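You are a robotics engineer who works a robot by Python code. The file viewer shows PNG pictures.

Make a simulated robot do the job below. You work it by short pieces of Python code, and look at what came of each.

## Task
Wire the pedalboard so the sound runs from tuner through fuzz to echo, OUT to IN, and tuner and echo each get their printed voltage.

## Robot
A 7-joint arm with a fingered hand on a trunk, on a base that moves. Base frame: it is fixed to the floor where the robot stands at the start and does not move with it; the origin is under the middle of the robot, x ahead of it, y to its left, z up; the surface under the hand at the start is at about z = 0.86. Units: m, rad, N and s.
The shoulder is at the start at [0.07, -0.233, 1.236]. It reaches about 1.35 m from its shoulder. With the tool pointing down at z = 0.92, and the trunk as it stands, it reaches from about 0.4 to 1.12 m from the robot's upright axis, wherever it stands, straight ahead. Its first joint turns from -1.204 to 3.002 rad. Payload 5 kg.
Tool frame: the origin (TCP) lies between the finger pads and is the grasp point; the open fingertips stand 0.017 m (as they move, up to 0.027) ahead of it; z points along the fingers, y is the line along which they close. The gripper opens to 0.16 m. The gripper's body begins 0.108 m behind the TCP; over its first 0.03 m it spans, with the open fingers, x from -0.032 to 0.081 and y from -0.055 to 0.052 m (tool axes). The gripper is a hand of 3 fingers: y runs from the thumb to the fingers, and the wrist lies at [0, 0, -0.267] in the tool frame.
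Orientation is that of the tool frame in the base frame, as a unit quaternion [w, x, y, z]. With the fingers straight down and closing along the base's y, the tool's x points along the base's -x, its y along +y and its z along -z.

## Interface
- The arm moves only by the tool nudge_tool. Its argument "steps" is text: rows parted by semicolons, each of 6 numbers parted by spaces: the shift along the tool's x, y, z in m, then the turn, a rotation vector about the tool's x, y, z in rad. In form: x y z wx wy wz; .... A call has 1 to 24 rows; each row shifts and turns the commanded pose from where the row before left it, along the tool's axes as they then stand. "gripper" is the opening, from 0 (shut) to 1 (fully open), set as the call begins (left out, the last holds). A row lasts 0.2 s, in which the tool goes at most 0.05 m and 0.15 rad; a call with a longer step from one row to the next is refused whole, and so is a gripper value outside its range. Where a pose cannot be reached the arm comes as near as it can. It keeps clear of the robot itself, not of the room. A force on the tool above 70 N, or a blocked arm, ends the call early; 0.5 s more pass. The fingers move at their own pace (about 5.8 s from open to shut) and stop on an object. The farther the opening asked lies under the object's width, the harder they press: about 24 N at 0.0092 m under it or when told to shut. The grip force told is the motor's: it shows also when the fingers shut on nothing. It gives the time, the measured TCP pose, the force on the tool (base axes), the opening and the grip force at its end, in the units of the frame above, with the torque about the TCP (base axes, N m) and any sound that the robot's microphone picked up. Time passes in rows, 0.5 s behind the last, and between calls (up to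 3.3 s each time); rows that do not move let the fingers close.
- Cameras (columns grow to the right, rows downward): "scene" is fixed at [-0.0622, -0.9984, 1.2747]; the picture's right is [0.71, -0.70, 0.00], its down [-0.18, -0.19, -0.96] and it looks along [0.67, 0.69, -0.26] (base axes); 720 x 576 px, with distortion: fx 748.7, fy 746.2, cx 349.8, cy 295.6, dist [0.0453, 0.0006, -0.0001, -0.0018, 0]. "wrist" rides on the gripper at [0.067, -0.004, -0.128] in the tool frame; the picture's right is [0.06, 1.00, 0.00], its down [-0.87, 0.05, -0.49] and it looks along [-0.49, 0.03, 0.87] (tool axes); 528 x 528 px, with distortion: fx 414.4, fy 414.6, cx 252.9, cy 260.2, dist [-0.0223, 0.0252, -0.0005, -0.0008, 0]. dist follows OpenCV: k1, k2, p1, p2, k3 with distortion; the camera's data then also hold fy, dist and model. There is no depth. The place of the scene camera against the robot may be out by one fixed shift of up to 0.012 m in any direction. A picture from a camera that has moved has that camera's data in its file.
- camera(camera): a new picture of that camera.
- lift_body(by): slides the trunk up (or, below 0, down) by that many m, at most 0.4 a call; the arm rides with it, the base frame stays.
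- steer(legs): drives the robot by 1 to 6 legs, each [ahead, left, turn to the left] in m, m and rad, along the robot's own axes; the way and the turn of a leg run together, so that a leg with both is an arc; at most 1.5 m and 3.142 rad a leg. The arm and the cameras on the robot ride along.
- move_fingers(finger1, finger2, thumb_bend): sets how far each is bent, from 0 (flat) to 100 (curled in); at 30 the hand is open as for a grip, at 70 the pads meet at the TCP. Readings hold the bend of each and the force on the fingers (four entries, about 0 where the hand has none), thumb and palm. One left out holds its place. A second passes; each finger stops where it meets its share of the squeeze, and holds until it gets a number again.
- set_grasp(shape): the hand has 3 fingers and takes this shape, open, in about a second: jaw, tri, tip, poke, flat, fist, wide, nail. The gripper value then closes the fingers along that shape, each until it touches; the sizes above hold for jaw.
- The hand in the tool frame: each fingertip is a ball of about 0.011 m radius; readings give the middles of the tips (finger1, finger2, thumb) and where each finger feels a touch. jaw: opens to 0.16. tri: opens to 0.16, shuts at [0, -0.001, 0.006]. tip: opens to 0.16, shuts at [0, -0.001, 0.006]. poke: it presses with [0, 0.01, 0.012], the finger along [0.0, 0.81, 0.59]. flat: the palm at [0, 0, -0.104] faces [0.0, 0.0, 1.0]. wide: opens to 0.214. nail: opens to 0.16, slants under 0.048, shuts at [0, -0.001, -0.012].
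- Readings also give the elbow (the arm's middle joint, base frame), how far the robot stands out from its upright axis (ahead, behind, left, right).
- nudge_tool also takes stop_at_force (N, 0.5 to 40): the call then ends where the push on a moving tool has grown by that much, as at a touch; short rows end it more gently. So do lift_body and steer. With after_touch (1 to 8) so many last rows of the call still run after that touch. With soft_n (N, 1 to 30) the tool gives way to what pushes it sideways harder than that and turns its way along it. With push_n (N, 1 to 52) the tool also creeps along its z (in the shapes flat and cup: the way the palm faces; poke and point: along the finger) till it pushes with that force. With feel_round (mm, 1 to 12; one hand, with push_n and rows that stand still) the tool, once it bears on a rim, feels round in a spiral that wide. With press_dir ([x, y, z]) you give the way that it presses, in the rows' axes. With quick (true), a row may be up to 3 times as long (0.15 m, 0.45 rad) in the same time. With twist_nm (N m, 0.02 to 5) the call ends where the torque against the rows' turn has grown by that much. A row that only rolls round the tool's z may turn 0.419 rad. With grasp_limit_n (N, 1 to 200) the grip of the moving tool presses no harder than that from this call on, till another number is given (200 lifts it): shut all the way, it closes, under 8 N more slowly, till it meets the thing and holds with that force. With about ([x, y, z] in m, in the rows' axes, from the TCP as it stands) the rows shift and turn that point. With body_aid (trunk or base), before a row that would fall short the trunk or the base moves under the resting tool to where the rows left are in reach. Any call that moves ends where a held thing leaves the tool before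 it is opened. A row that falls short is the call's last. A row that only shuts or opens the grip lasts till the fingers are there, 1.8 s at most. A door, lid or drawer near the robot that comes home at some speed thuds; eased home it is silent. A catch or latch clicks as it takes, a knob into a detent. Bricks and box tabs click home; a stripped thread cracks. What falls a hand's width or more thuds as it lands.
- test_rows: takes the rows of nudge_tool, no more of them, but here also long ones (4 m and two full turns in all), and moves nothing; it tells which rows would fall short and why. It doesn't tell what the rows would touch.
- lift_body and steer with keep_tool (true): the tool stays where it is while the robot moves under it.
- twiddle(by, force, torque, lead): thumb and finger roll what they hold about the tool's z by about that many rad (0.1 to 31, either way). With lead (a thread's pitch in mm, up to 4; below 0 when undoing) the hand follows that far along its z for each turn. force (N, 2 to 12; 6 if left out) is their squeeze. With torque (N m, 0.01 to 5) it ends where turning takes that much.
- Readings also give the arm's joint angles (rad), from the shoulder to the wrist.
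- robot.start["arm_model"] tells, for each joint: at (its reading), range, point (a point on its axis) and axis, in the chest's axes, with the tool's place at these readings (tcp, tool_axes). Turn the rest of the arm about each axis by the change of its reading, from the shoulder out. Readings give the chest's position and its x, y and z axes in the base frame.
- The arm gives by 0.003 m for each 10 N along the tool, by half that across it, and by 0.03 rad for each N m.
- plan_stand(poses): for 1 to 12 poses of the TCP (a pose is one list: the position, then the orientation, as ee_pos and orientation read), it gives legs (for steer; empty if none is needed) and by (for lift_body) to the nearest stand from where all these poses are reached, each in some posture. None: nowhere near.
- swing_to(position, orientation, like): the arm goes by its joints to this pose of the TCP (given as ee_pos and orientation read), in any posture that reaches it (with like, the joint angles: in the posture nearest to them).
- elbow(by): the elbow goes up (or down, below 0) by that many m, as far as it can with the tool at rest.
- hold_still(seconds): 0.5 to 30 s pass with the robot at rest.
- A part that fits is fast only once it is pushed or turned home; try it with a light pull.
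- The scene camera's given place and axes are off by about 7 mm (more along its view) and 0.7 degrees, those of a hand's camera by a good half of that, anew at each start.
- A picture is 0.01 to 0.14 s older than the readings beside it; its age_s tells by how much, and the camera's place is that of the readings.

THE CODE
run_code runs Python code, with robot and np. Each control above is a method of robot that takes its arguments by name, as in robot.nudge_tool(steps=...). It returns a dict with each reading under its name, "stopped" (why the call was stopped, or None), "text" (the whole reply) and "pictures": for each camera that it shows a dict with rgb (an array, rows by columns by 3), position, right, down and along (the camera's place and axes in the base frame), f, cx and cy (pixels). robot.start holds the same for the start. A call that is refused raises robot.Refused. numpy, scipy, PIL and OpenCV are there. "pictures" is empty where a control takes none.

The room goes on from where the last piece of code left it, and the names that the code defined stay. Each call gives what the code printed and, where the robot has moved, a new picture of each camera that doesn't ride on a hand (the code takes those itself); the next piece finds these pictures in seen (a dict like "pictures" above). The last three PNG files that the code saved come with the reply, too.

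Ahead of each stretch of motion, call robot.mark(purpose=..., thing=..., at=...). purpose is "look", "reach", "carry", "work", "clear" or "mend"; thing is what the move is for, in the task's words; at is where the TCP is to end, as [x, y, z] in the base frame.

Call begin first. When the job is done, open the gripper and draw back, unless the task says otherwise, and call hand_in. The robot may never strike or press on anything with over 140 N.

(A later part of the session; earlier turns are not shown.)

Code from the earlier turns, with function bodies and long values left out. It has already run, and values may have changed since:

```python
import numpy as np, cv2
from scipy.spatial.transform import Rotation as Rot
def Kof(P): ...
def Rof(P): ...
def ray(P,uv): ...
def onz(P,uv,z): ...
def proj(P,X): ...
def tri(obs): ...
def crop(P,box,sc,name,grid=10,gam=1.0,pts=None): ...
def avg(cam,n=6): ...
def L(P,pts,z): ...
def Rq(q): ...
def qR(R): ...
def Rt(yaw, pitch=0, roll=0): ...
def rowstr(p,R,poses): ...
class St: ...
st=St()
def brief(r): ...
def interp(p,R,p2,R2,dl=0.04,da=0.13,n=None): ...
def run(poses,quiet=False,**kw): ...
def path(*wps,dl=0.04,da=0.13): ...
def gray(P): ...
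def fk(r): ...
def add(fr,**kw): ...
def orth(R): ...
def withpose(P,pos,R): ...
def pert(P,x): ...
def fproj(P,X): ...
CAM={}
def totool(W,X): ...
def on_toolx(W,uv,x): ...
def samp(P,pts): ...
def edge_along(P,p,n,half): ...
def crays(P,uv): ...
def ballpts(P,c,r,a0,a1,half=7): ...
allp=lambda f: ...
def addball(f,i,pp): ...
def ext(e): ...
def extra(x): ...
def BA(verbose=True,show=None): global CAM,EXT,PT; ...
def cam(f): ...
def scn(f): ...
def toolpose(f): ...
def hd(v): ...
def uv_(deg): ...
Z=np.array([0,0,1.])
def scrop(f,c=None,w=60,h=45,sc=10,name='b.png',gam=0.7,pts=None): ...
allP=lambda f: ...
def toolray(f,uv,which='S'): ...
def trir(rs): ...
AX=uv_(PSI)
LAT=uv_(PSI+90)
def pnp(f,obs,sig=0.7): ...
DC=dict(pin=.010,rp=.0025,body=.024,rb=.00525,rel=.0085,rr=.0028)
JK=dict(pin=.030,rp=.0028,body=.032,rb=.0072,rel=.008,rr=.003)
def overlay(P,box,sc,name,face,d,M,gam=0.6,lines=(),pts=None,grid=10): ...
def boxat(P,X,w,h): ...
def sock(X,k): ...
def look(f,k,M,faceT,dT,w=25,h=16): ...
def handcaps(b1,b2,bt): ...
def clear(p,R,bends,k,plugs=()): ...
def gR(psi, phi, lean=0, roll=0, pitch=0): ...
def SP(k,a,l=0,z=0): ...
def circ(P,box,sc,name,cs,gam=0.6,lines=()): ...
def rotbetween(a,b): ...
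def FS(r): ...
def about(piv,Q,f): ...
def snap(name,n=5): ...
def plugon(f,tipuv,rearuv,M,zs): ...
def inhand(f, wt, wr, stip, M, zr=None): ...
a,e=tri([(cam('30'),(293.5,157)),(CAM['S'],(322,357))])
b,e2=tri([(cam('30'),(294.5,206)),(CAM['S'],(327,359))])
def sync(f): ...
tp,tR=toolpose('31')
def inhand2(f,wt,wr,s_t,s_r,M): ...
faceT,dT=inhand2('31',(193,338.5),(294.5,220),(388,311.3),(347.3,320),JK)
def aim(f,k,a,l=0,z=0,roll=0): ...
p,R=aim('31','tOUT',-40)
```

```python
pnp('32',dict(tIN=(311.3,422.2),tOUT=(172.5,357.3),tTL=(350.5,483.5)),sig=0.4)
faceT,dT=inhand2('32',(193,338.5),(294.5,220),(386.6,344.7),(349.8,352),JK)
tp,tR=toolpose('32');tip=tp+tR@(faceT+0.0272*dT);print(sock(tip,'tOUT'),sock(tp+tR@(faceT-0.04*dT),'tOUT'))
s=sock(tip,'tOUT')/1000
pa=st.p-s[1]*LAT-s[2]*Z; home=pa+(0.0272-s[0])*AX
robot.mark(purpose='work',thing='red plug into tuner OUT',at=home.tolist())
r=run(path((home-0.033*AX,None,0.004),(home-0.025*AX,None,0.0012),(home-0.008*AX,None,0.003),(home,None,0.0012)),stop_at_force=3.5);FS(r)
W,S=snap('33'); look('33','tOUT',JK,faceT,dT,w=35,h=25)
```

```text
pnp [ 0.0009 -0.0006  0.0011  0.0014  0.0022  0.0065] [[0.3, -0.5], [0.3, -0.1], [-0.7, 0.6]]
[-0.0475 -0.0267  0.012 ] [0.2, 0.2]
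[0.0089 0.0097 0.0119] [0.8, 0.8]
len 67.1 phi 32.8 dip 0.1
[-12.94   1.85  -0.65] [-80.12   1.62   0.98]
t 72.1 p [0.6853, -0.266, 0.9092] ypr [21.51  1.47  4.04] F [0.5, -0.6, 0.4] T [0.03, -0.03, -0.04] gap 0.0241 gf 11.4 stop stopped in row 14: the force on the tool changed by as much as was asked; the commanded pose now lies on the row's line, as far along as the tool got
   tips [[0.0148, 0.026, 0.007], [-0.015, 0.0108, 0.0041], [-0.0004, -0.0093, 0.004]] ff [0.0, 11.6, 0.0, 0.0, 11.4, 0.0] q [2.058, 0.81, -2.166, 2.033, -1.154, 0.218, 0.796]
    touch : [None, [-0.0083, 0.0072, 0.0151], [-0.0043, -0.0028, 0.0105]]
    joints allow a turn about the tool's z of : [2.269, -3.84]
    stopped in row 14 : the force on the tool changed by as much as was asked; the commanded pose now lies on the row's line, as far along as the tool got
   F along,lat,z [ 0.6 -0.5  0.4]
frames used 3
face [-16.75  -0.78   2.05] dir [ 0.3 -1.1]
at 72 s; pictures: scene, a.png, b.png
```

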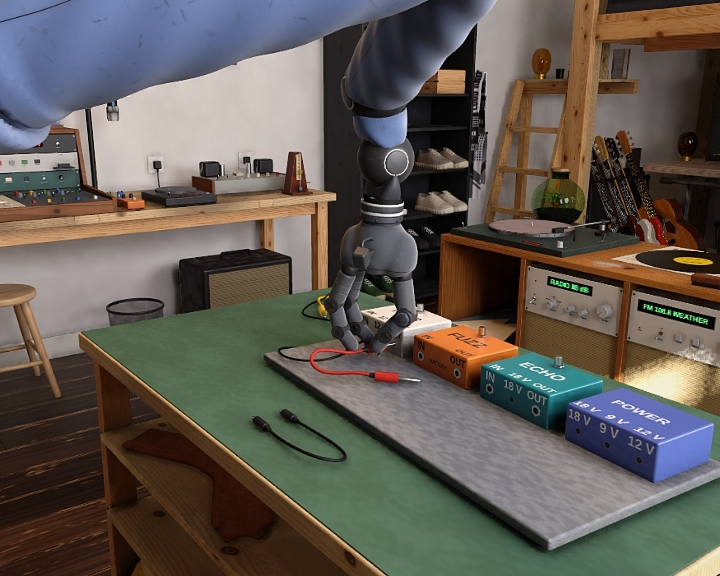

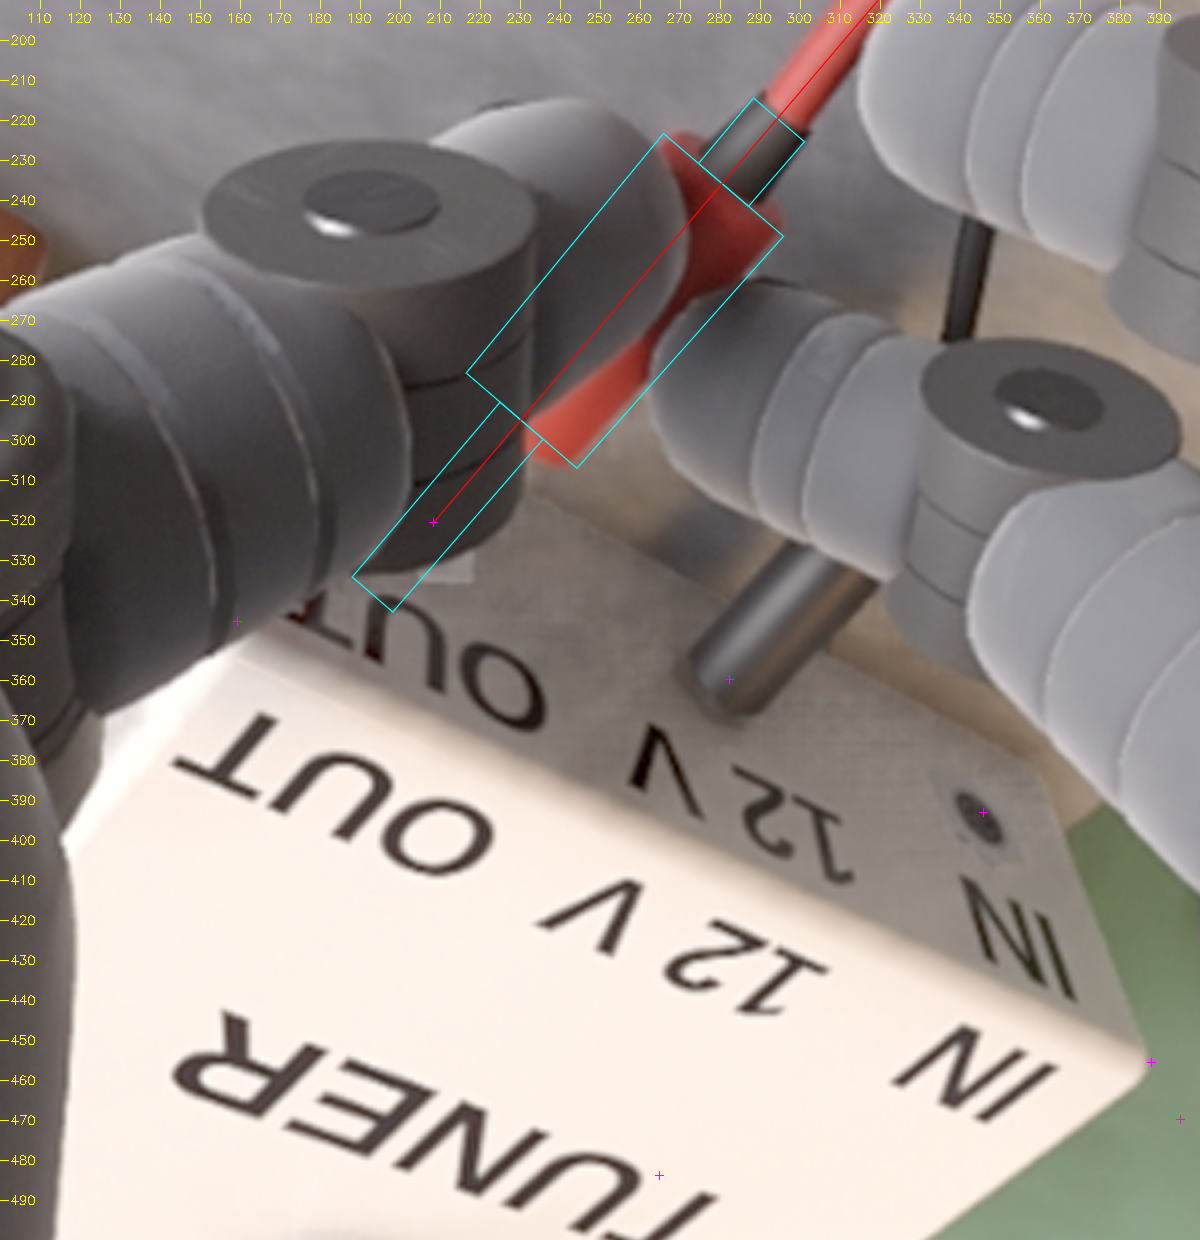

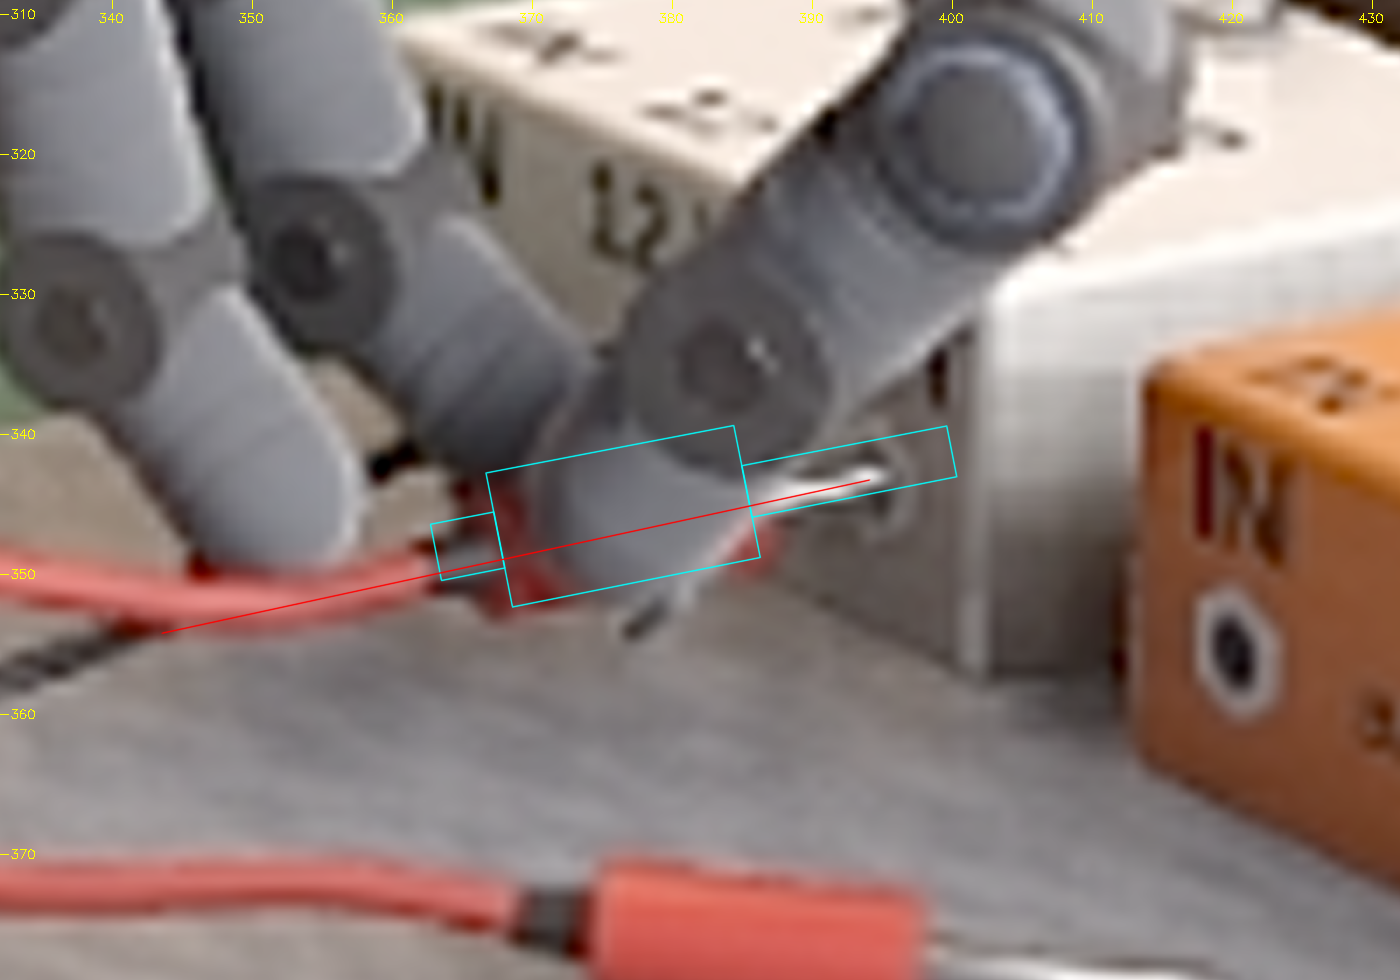

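```python
r=robot.move_fingers(finger2=82,thumb_bend=75.5); st.last=r; brief(r);FS(r)
F=np.array(r['wrist_force'])
if r['finger forces'][4]>8:
    pa=st.p+0.0015*AX+0.0005*(F@LAT)*LAT+0.0003*(F[2]-1)*Z; pb=pa+0.0045*AX-0.0024*LAT-0.0004*Z; pc=pb+0.003*AX
    r=run(path((pa,None),(pb,None,0.0018),(pc,None,0.0015))+[(pc,st.R)]*2);FS(r)
W,S=snap('34'); look('34','tOUT',JK,faceT,dT,w=35,h=25)
```

```text
t 73.0 p [0.6848, -0.2659, 0.9091] ypr [21.52  1.35  4.06] F [-0.7, -0.1, -1.4] T [0.01, 0.01, -0.06] gap 0.0222 gf 10.5 stop None
   tips [[0.0148, 0.026, 0.007], [-0.015, 0.0108, 0.0041], [-0.0008, -0.0067, 0.0016]] ff [0.0, 9.0, 0.0, 0.0, 11.3, 0.0] q [2.056, 0.81, -2.166, 2.033, -1.155, 0.22, 0.796]
    mean force : [0.31, -0.65, -0.1]
    touch : [None, [-0.0091, 0.0079, 0.0149], [-0.0063, -0.006, 0.0136]]
   F along,lat,z [ 0.4 -0.6 -0.1]
t 74.9 p [0.6927, -0.2713, 0.9081] ypr [21.65  1.38  4.17] F [-3.8, 1.3, 1.5] T [0.02, 0.0, -0.02] gap 0.0213 gf 10.0 stop None
   tips [[0.0148, 0.026, 0.007], [-0.0147, 0.0107, 0.0054], [0.0006, -0.0061, -0.0002]] ff [0.1, 10.5, 0.0, 0.0, 9.3, 0.0] q [2.053, 0.81, -2.166, 2.011, -1.155, 0.227, 0.775]
    mean force : [-3.59, 1.44, 1.14]
    touch : [None, [-0.0089, 0.0075, 0.0153], [-0.0073, -0.0054, 0.015]]
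    joints allow a turn about the tool's z of : [2.269, -3.84]
   F along,lat,z [-3.8  0.7  1.1]
face [-8.94 -3.57 -0.09] dir [ 0.4 -1.2]
at 75 s; pictures: scene, a.png, b.png
```

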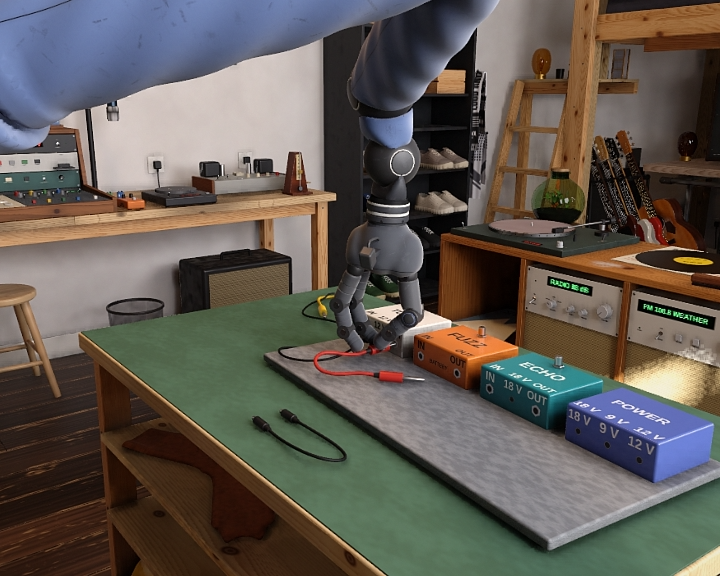

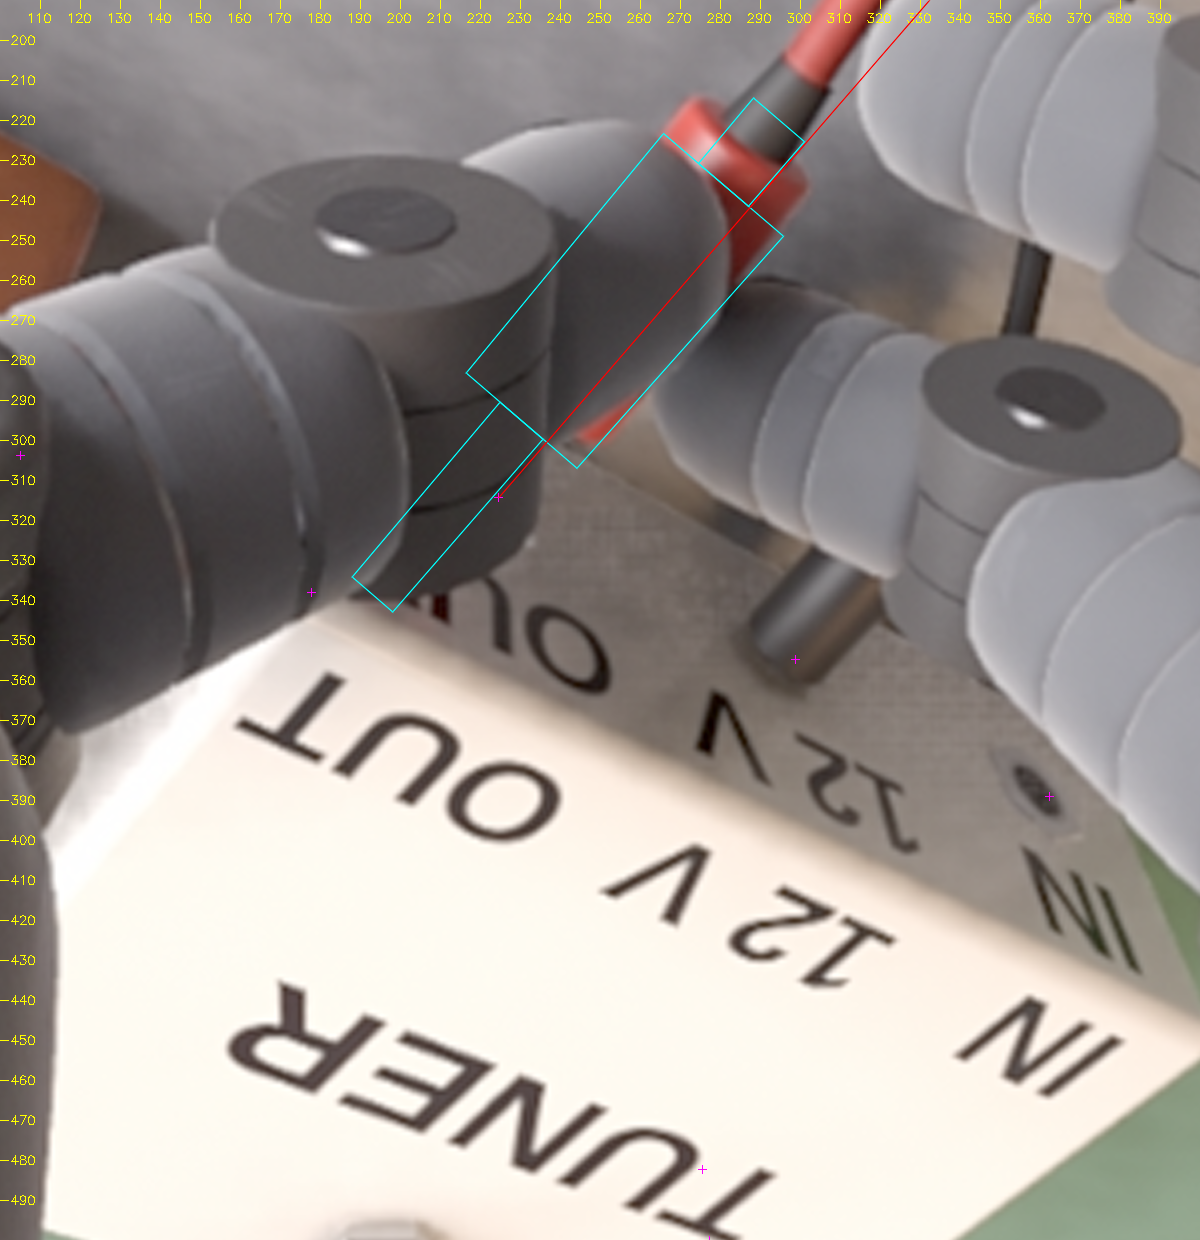

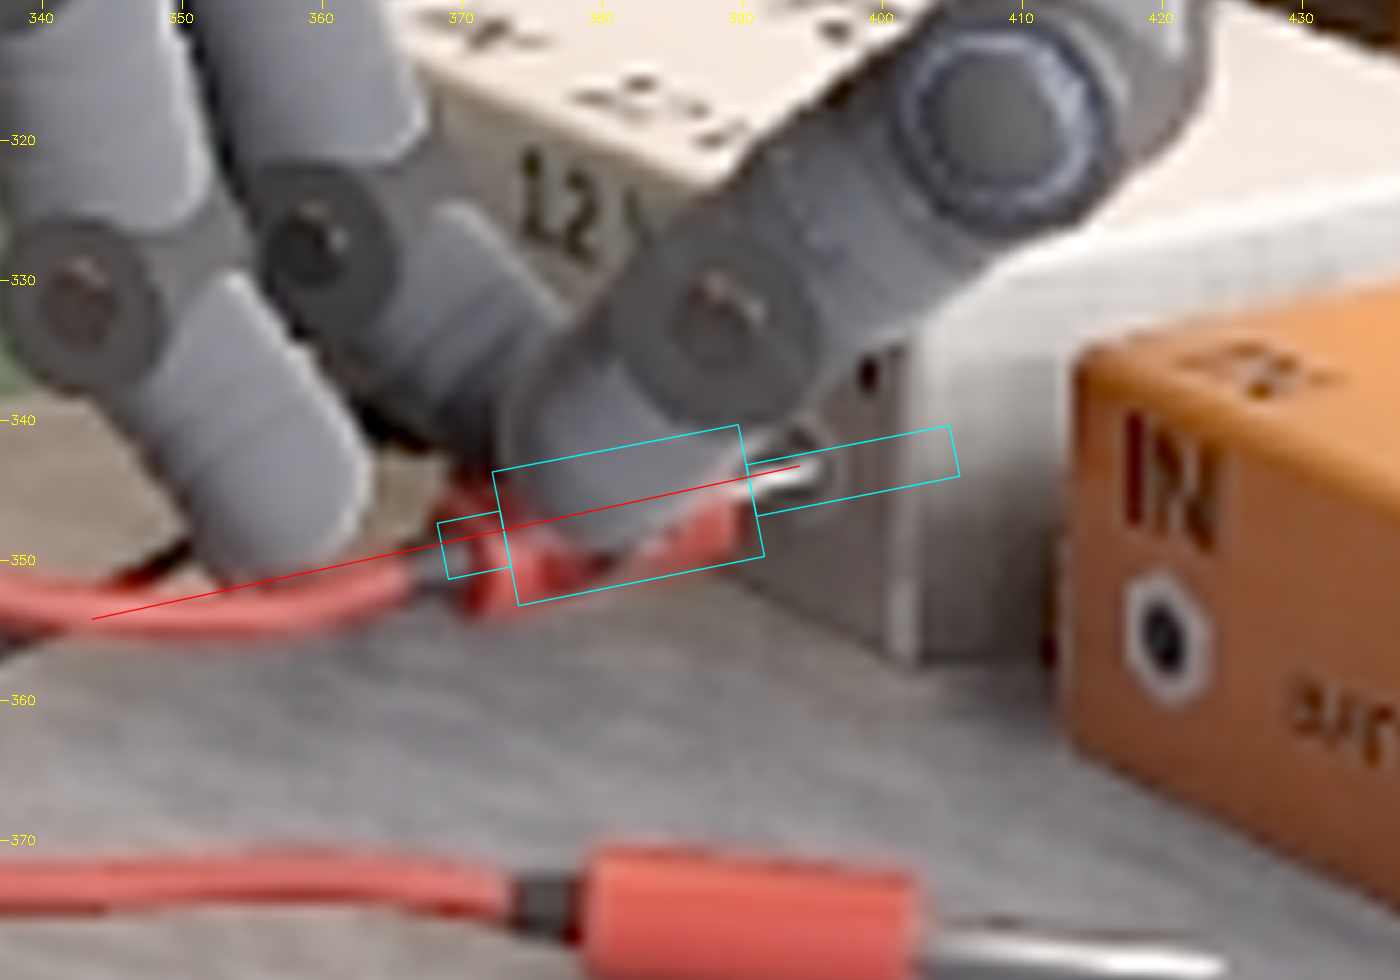

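```python
r=run(path((st.p-0.002*AX+0.002*LAT+0.001*Z,None)),quiet=True)
r=robot.move_fingers(finger2=65.5,thumb_bend=65.5); st.last=r; brief(r);FS(r)
W,S=snap('35'); look('35','tOUT',JK,faceT,dT,w=35,h=25)
```

```text
t 76.5 p [0.6921, -0.2679, 0.909] ypr [21.64  1.49  4.15] F [0.2, -0.1, 0.6] T [0.02, -0.01, 0.01] gap 0.0353 gf 0.1 stop None
   tips [[0.0148, 0.026, 0.007], [-0.0146, 0.0215, 0.0062], [-0.0002, -0.022, 0.0038]] ff [0.0, 0.0, 0.1, 0.0, 0.0, 0.0] q [2.053, 0.806, -2.162, 2.016, -1.155, 0.223, 0.782]
    mean force : [0.02, -0.47, -0.15]
   F along,lat,z [ 0.1 -0.5 -0.2]
face [-10.11  -0.53   2.17] dir [ 0.5 -1.1]
at 77 s; pictures: scene, a.png, b.png
```

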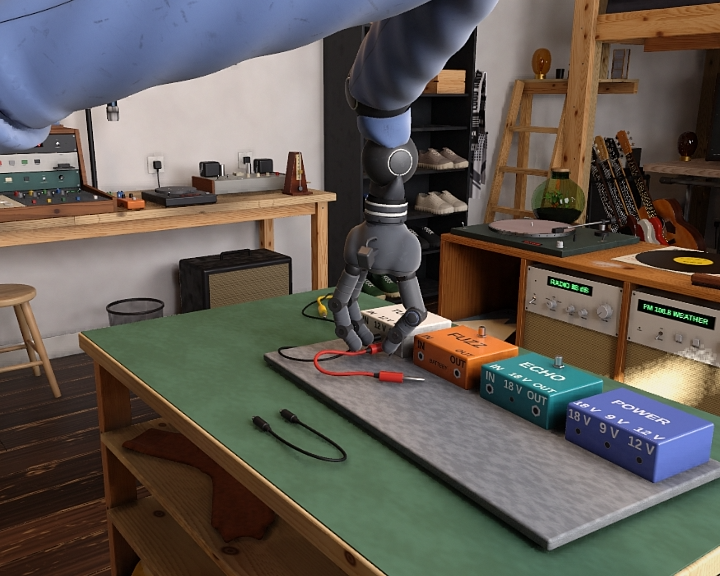

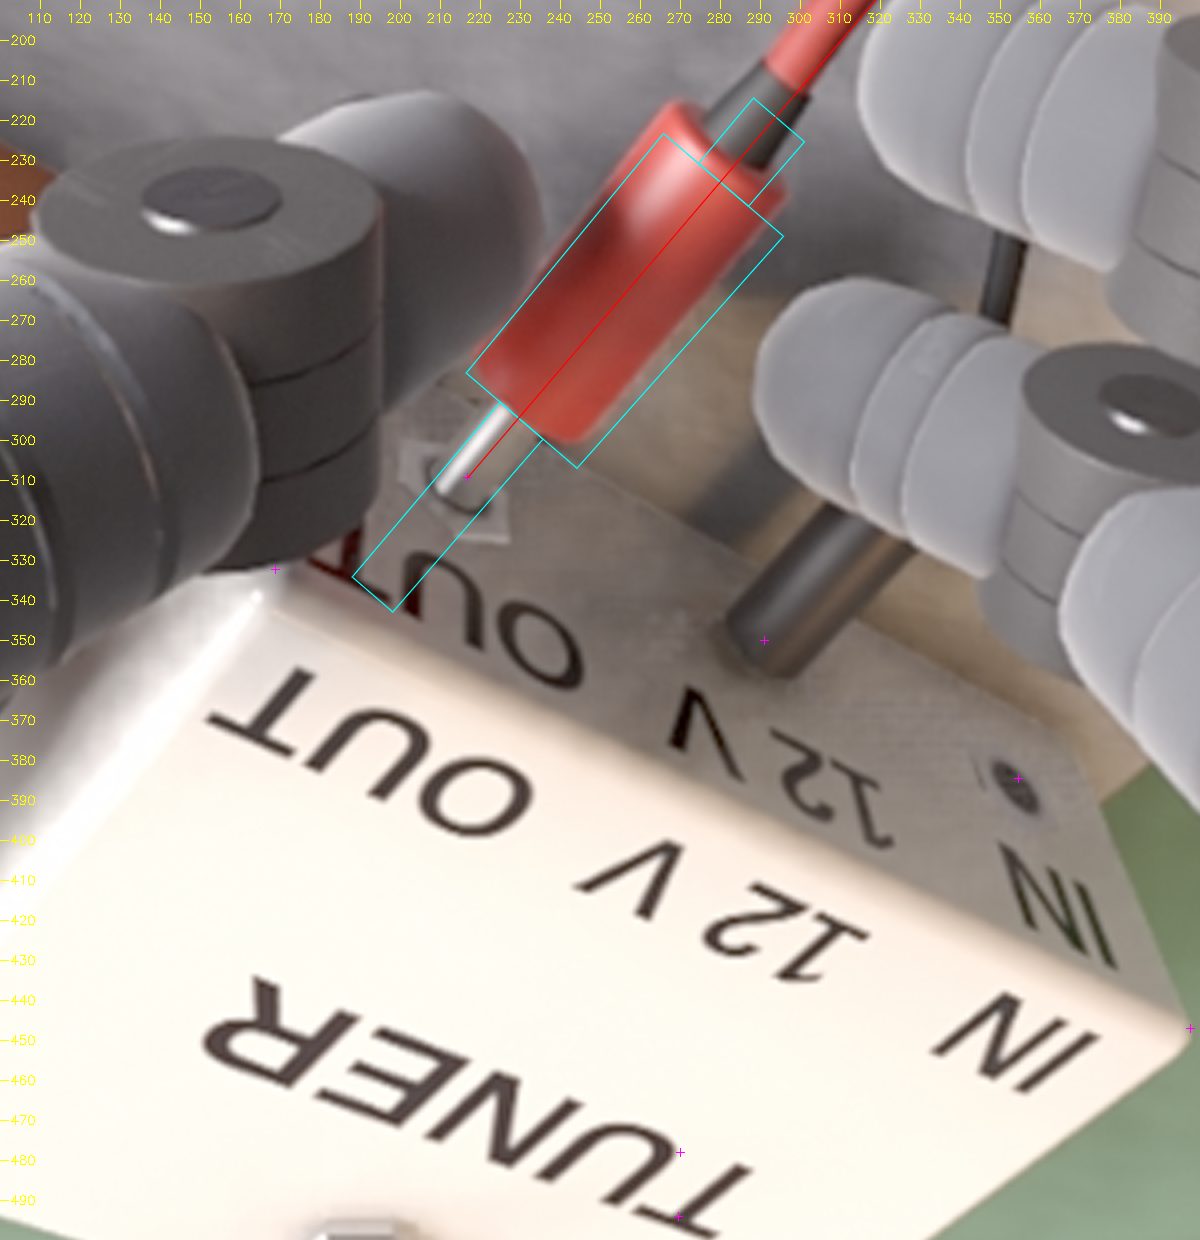

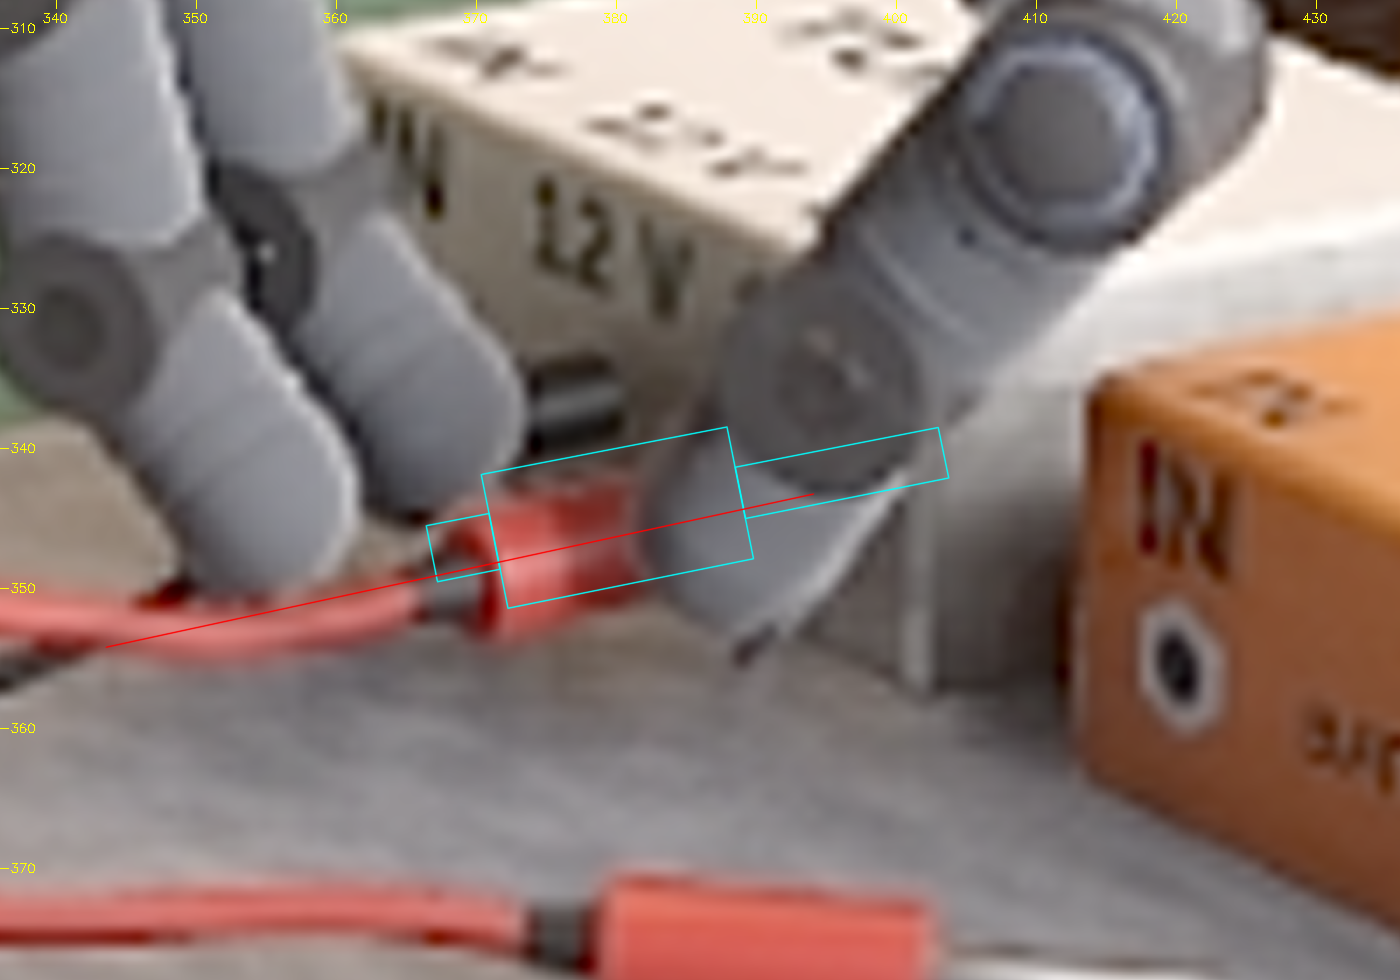

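```python
pnp('35',dict(tIN=(354,386.7),tOUT=(214.3,311),tTL=(398.5,448.5)),sig=0.4)
rear,e=tri([(cam('35'),(297,209.5)),(CAM['S'],(365.8,350.3))]);rs_=sock(rear,'tOUT');print('rear',rs_,e)
CR=np.array([-0.0075,-0.0005,0.0045])
tp,tR=toolpose('35')
p=st.p+SP('tOUT',rs_[0]+1.5,0,-1.0)-(tp+tR@CR);print((p-st.p)@np.array([AX,LAT,Z]).T*1000)
r=run(path((st.p+0.6*(p-st.p)+0.003*Z,None,0.006),(p,None,0.005)))
W,S=snap('36a')
r=robot.move_fingers(finger2=71.5,thumb_bend=71); st.last=r; brief(r);FS(r)
W,S=snap('36'); dT=tR.T@AX; faceT=CR+0.0385*dT; look('36','tOUT',JK,faceT,dT,w=35,h=25)
```

```text
pnp [ 0.0007 -0.0001  0.0017  0.0016  0.0006  0.0047] [[0.2, -0.7], [0.4, 0.0], [-0.6, 0.6]]
rear [-52.74  -1.04  -0.83] [0.6, 0.6]
[-20.5761  -0.1306  -9.4115]
t 78.0 p [0.6703, -0.2637, 0.8997] ypr [21.51  1.49  4.15] F [0.9, 0.7, 0.3] T [0.03, 0.01, -0.01] gap 0.035 gf 0.1 stop None
   tips [[0.0148, 0.026, 0.007], [-0.0146, 0.0195, 0.0061], [-0.0003, -0.0223, 0.0042]] ff [0.0, 0.1, 0.0, 0.1, 0.0, 0.0] q [2.042, 0.822, -2.159, 2.066, -1.154, 0.194, 0.815]
    joints allow a turn about the tool's z of : [2.094, -3.84]
frames used 3
t 79.7 p [0.6693, -0.2624, 0.8998] ypr [21.51  1.47  4.04] F [-1.8, 1.5, 1.4] T [0.02, -0.01, 0.03] gap 0.0251 gf 3.5 stop None
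   tips [[0.0148, 0.026, 0.007], [-0.0153, 0.0094, 0.0064], [-0.0003, -0.0111, 0.0038]] ff [0.0, 5.7, 0.0, 0.1, 2.7, 0.0] q [2.042, 0.822, -2.157, 2.066, -1.154, 0.194, 0.815]
    mean force : [-0.19, 0.07, 1.17]
    touch : [None, [-0.0152, 0.0013, 0.007], [-0.0066, -0.0045, 0.0071]]
   F along,lat,z [-0.2  0.   1.2]
frames used 1
face [-13.21  -1.12   0.4 ] dir [0.2 0.2]
at 80 s; pictures: scene, a.png, b.png
```

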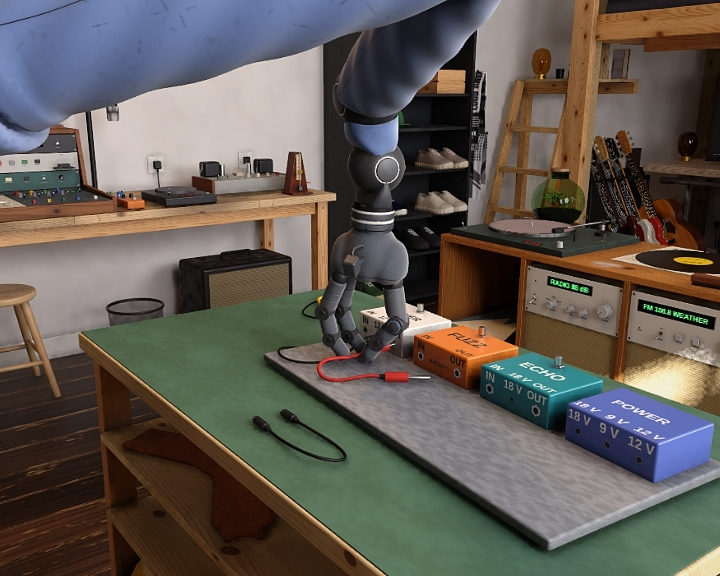

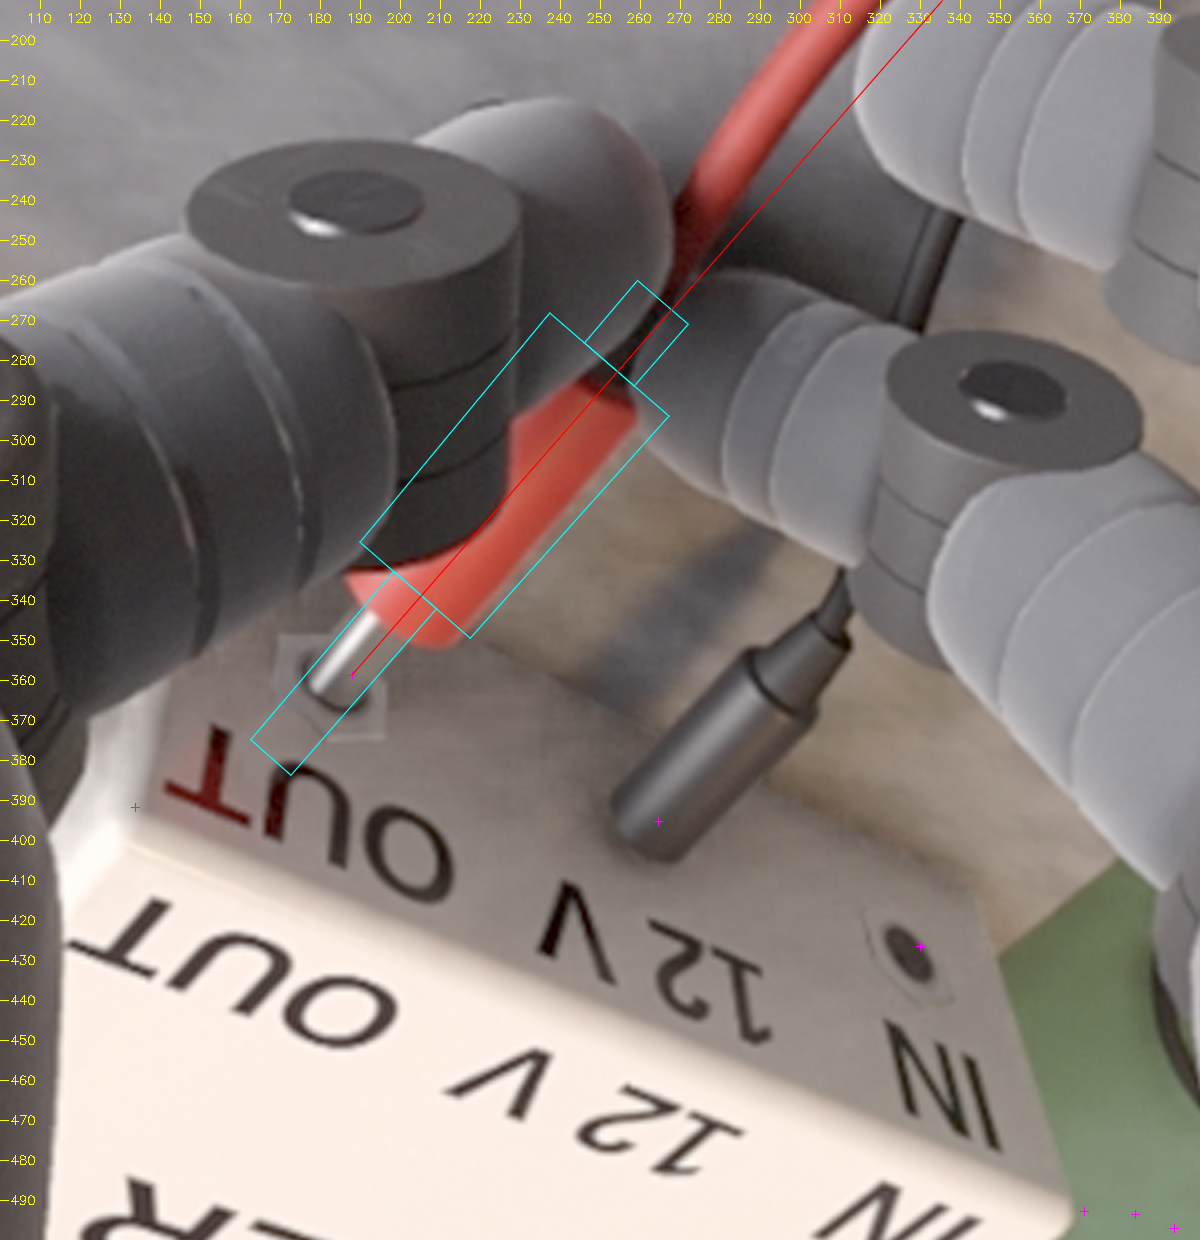

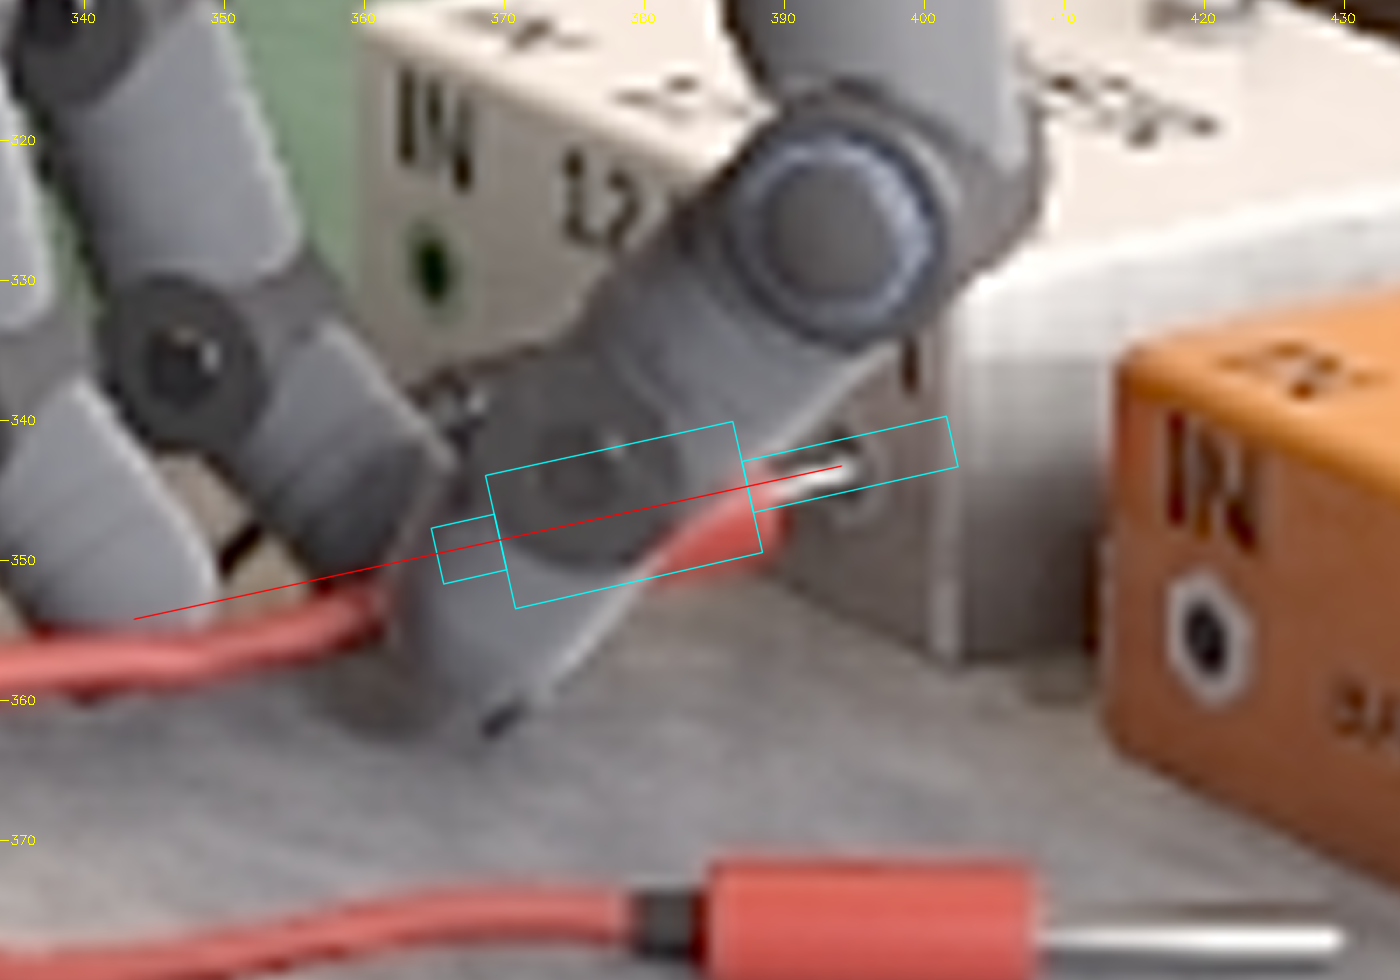

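```python
pc=st.p+0.009*AX-0.0008*LAT-0.0007*Z
r=run(path((pc,None,0.0018))+[(pc,st.R)]*2);FS(r)
W,S=snap('37'); look('37','tOUT',JK,faceT,dT,w=35,h=25)
```

```text
t 81.4 p [0.6743, -0.2657, 0.8988] ypr [21.77  1.05  4.23] F [-14.9, 2.1, 2.6] T [0.02, 0.1, 0.11] gap 0.0241 gf 7.6 stop None
   tips [[0.0151, 0.0262, 0.007], [-0.015, 0.0123, 0.0048], [0.0003, -0.0089, 0.0038]] ff [0.0, 6.9, 0.1, 0.0, 6.6, 0.0] q [2.035, 0.819, -2.157, 2.047, -1.155, 0.204, 0.798]
    mean force : [-14.24, 2.32, 2.75]
    touch : [None, [-0.0169, 0.0039, 0.005], [-0.0086, -0.0068, 0.005]]
    joints allow a turn about the tool's z of : [2.269, -3.84]
   F along,lat,z [-14.4  -0.6   2.8]
frames used 4
face [-8.96 -2.02 -0.67] dir [ 0.4 -0.1]
at 81 s; pictures: scene, a.png, b.png
```

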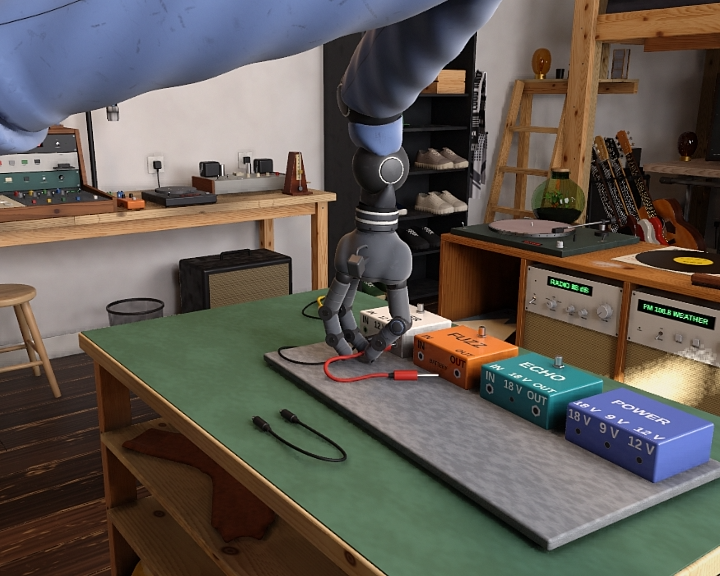

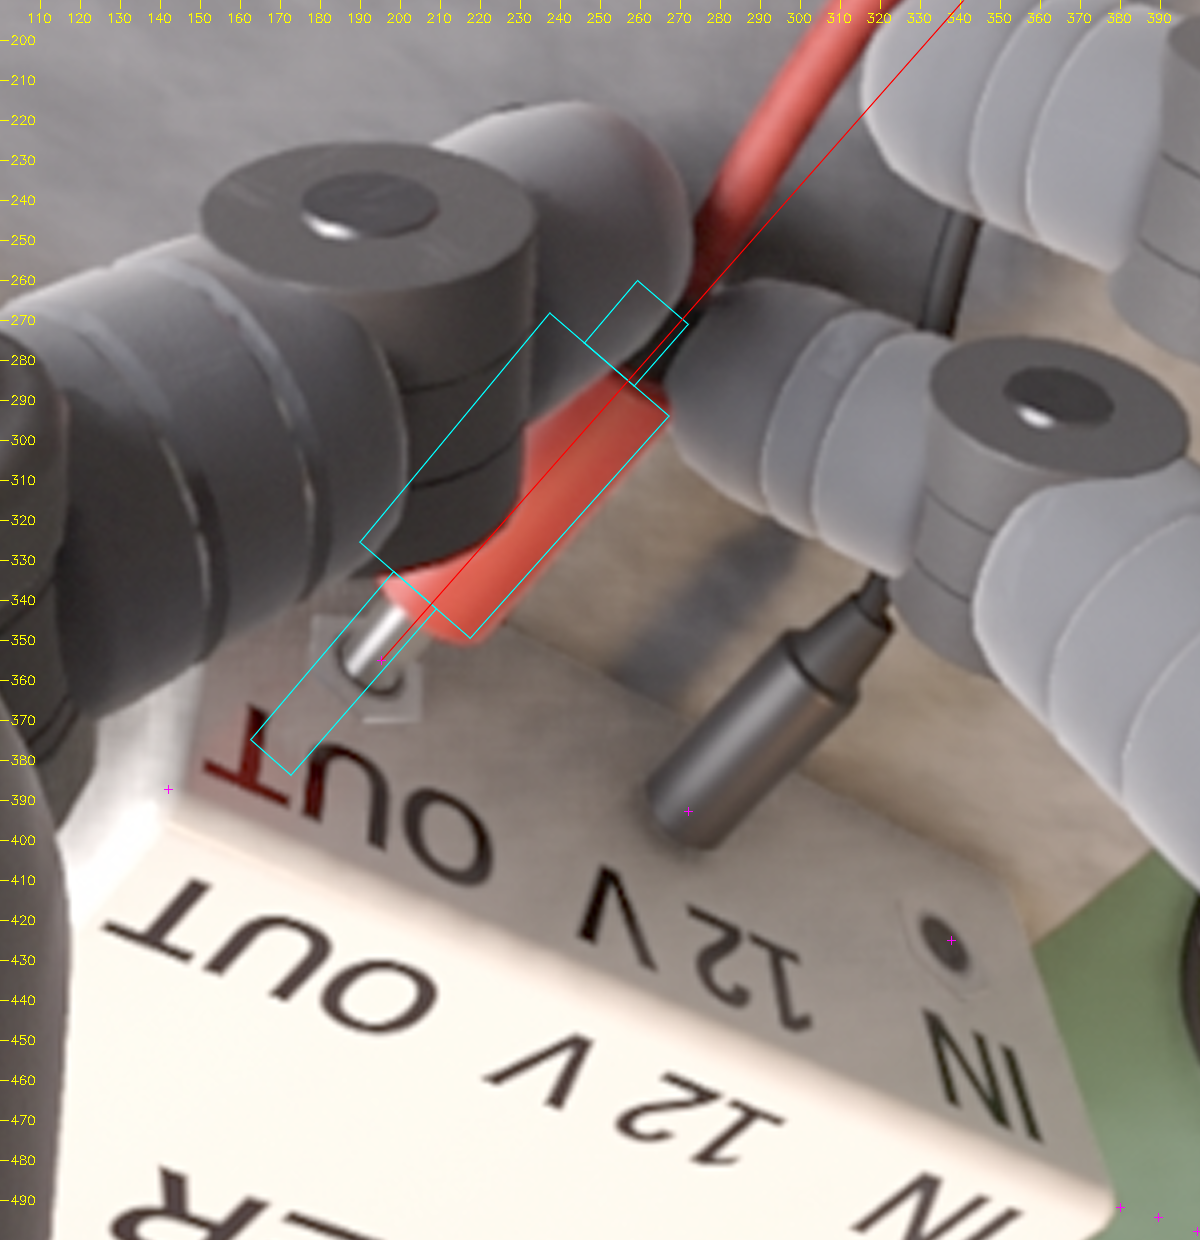

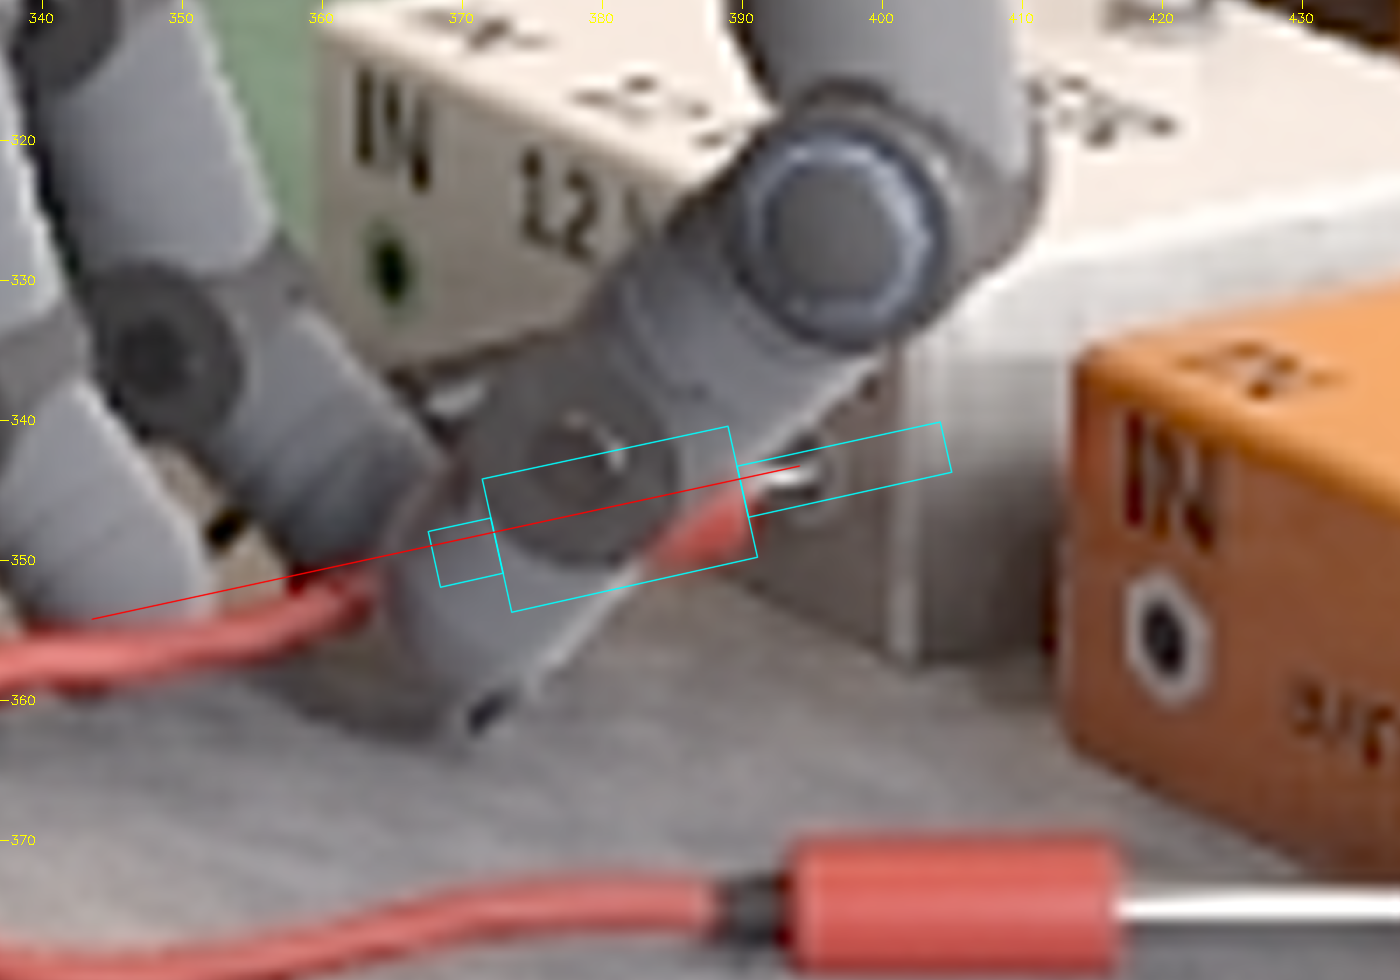

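```python
pa=st.p+0.0015*Z+0.001*AX; pc=pa+0.008*AX
r=run(path((pa,None),(pc,None,0.0016))+[(pc,st.R)]*2);FS(r)
W,S=snap('38'); look('38','tOUT',JK,faceT,dT,w=35,h=25)
```

```text
t 83.1 p [0.685, -0.2679, 0.9003] ypr [21.88  1.14  4.1 ] F [-12.1, -0.1, 1.1] T [0.04, 0.08, 0.09] gap 0.0239 gf 9.9 stop None
   tips [[0.0151, 0.0262, 0.007], [-0.0147, 0.0146, 0.0087], [0.0002, -0.0084, 0.0023]] ff [0.0, 9.0, 0.1, 0.1, 10.5, 0.0] q [2.042, 0.812, -2.168, 2.025, -1.15, 0.213, 0.784]
    mean force : [-11.8, 0.37, 0.63]
    touch : [None, [-0.0165, 0.0073, 0.0083], [-0.0081, -0.0041, 0.0043]]
    joints allow a turn about the tool's z of : [2.269, -3.84]
   F along,lat,z [-11.6  -2.    0.6]
frames used 4
face [ 1.83 -2.81  1.15] dir [ 0.3 -0. ]
at 83 s; pictures: scene, a.png, b.png
```

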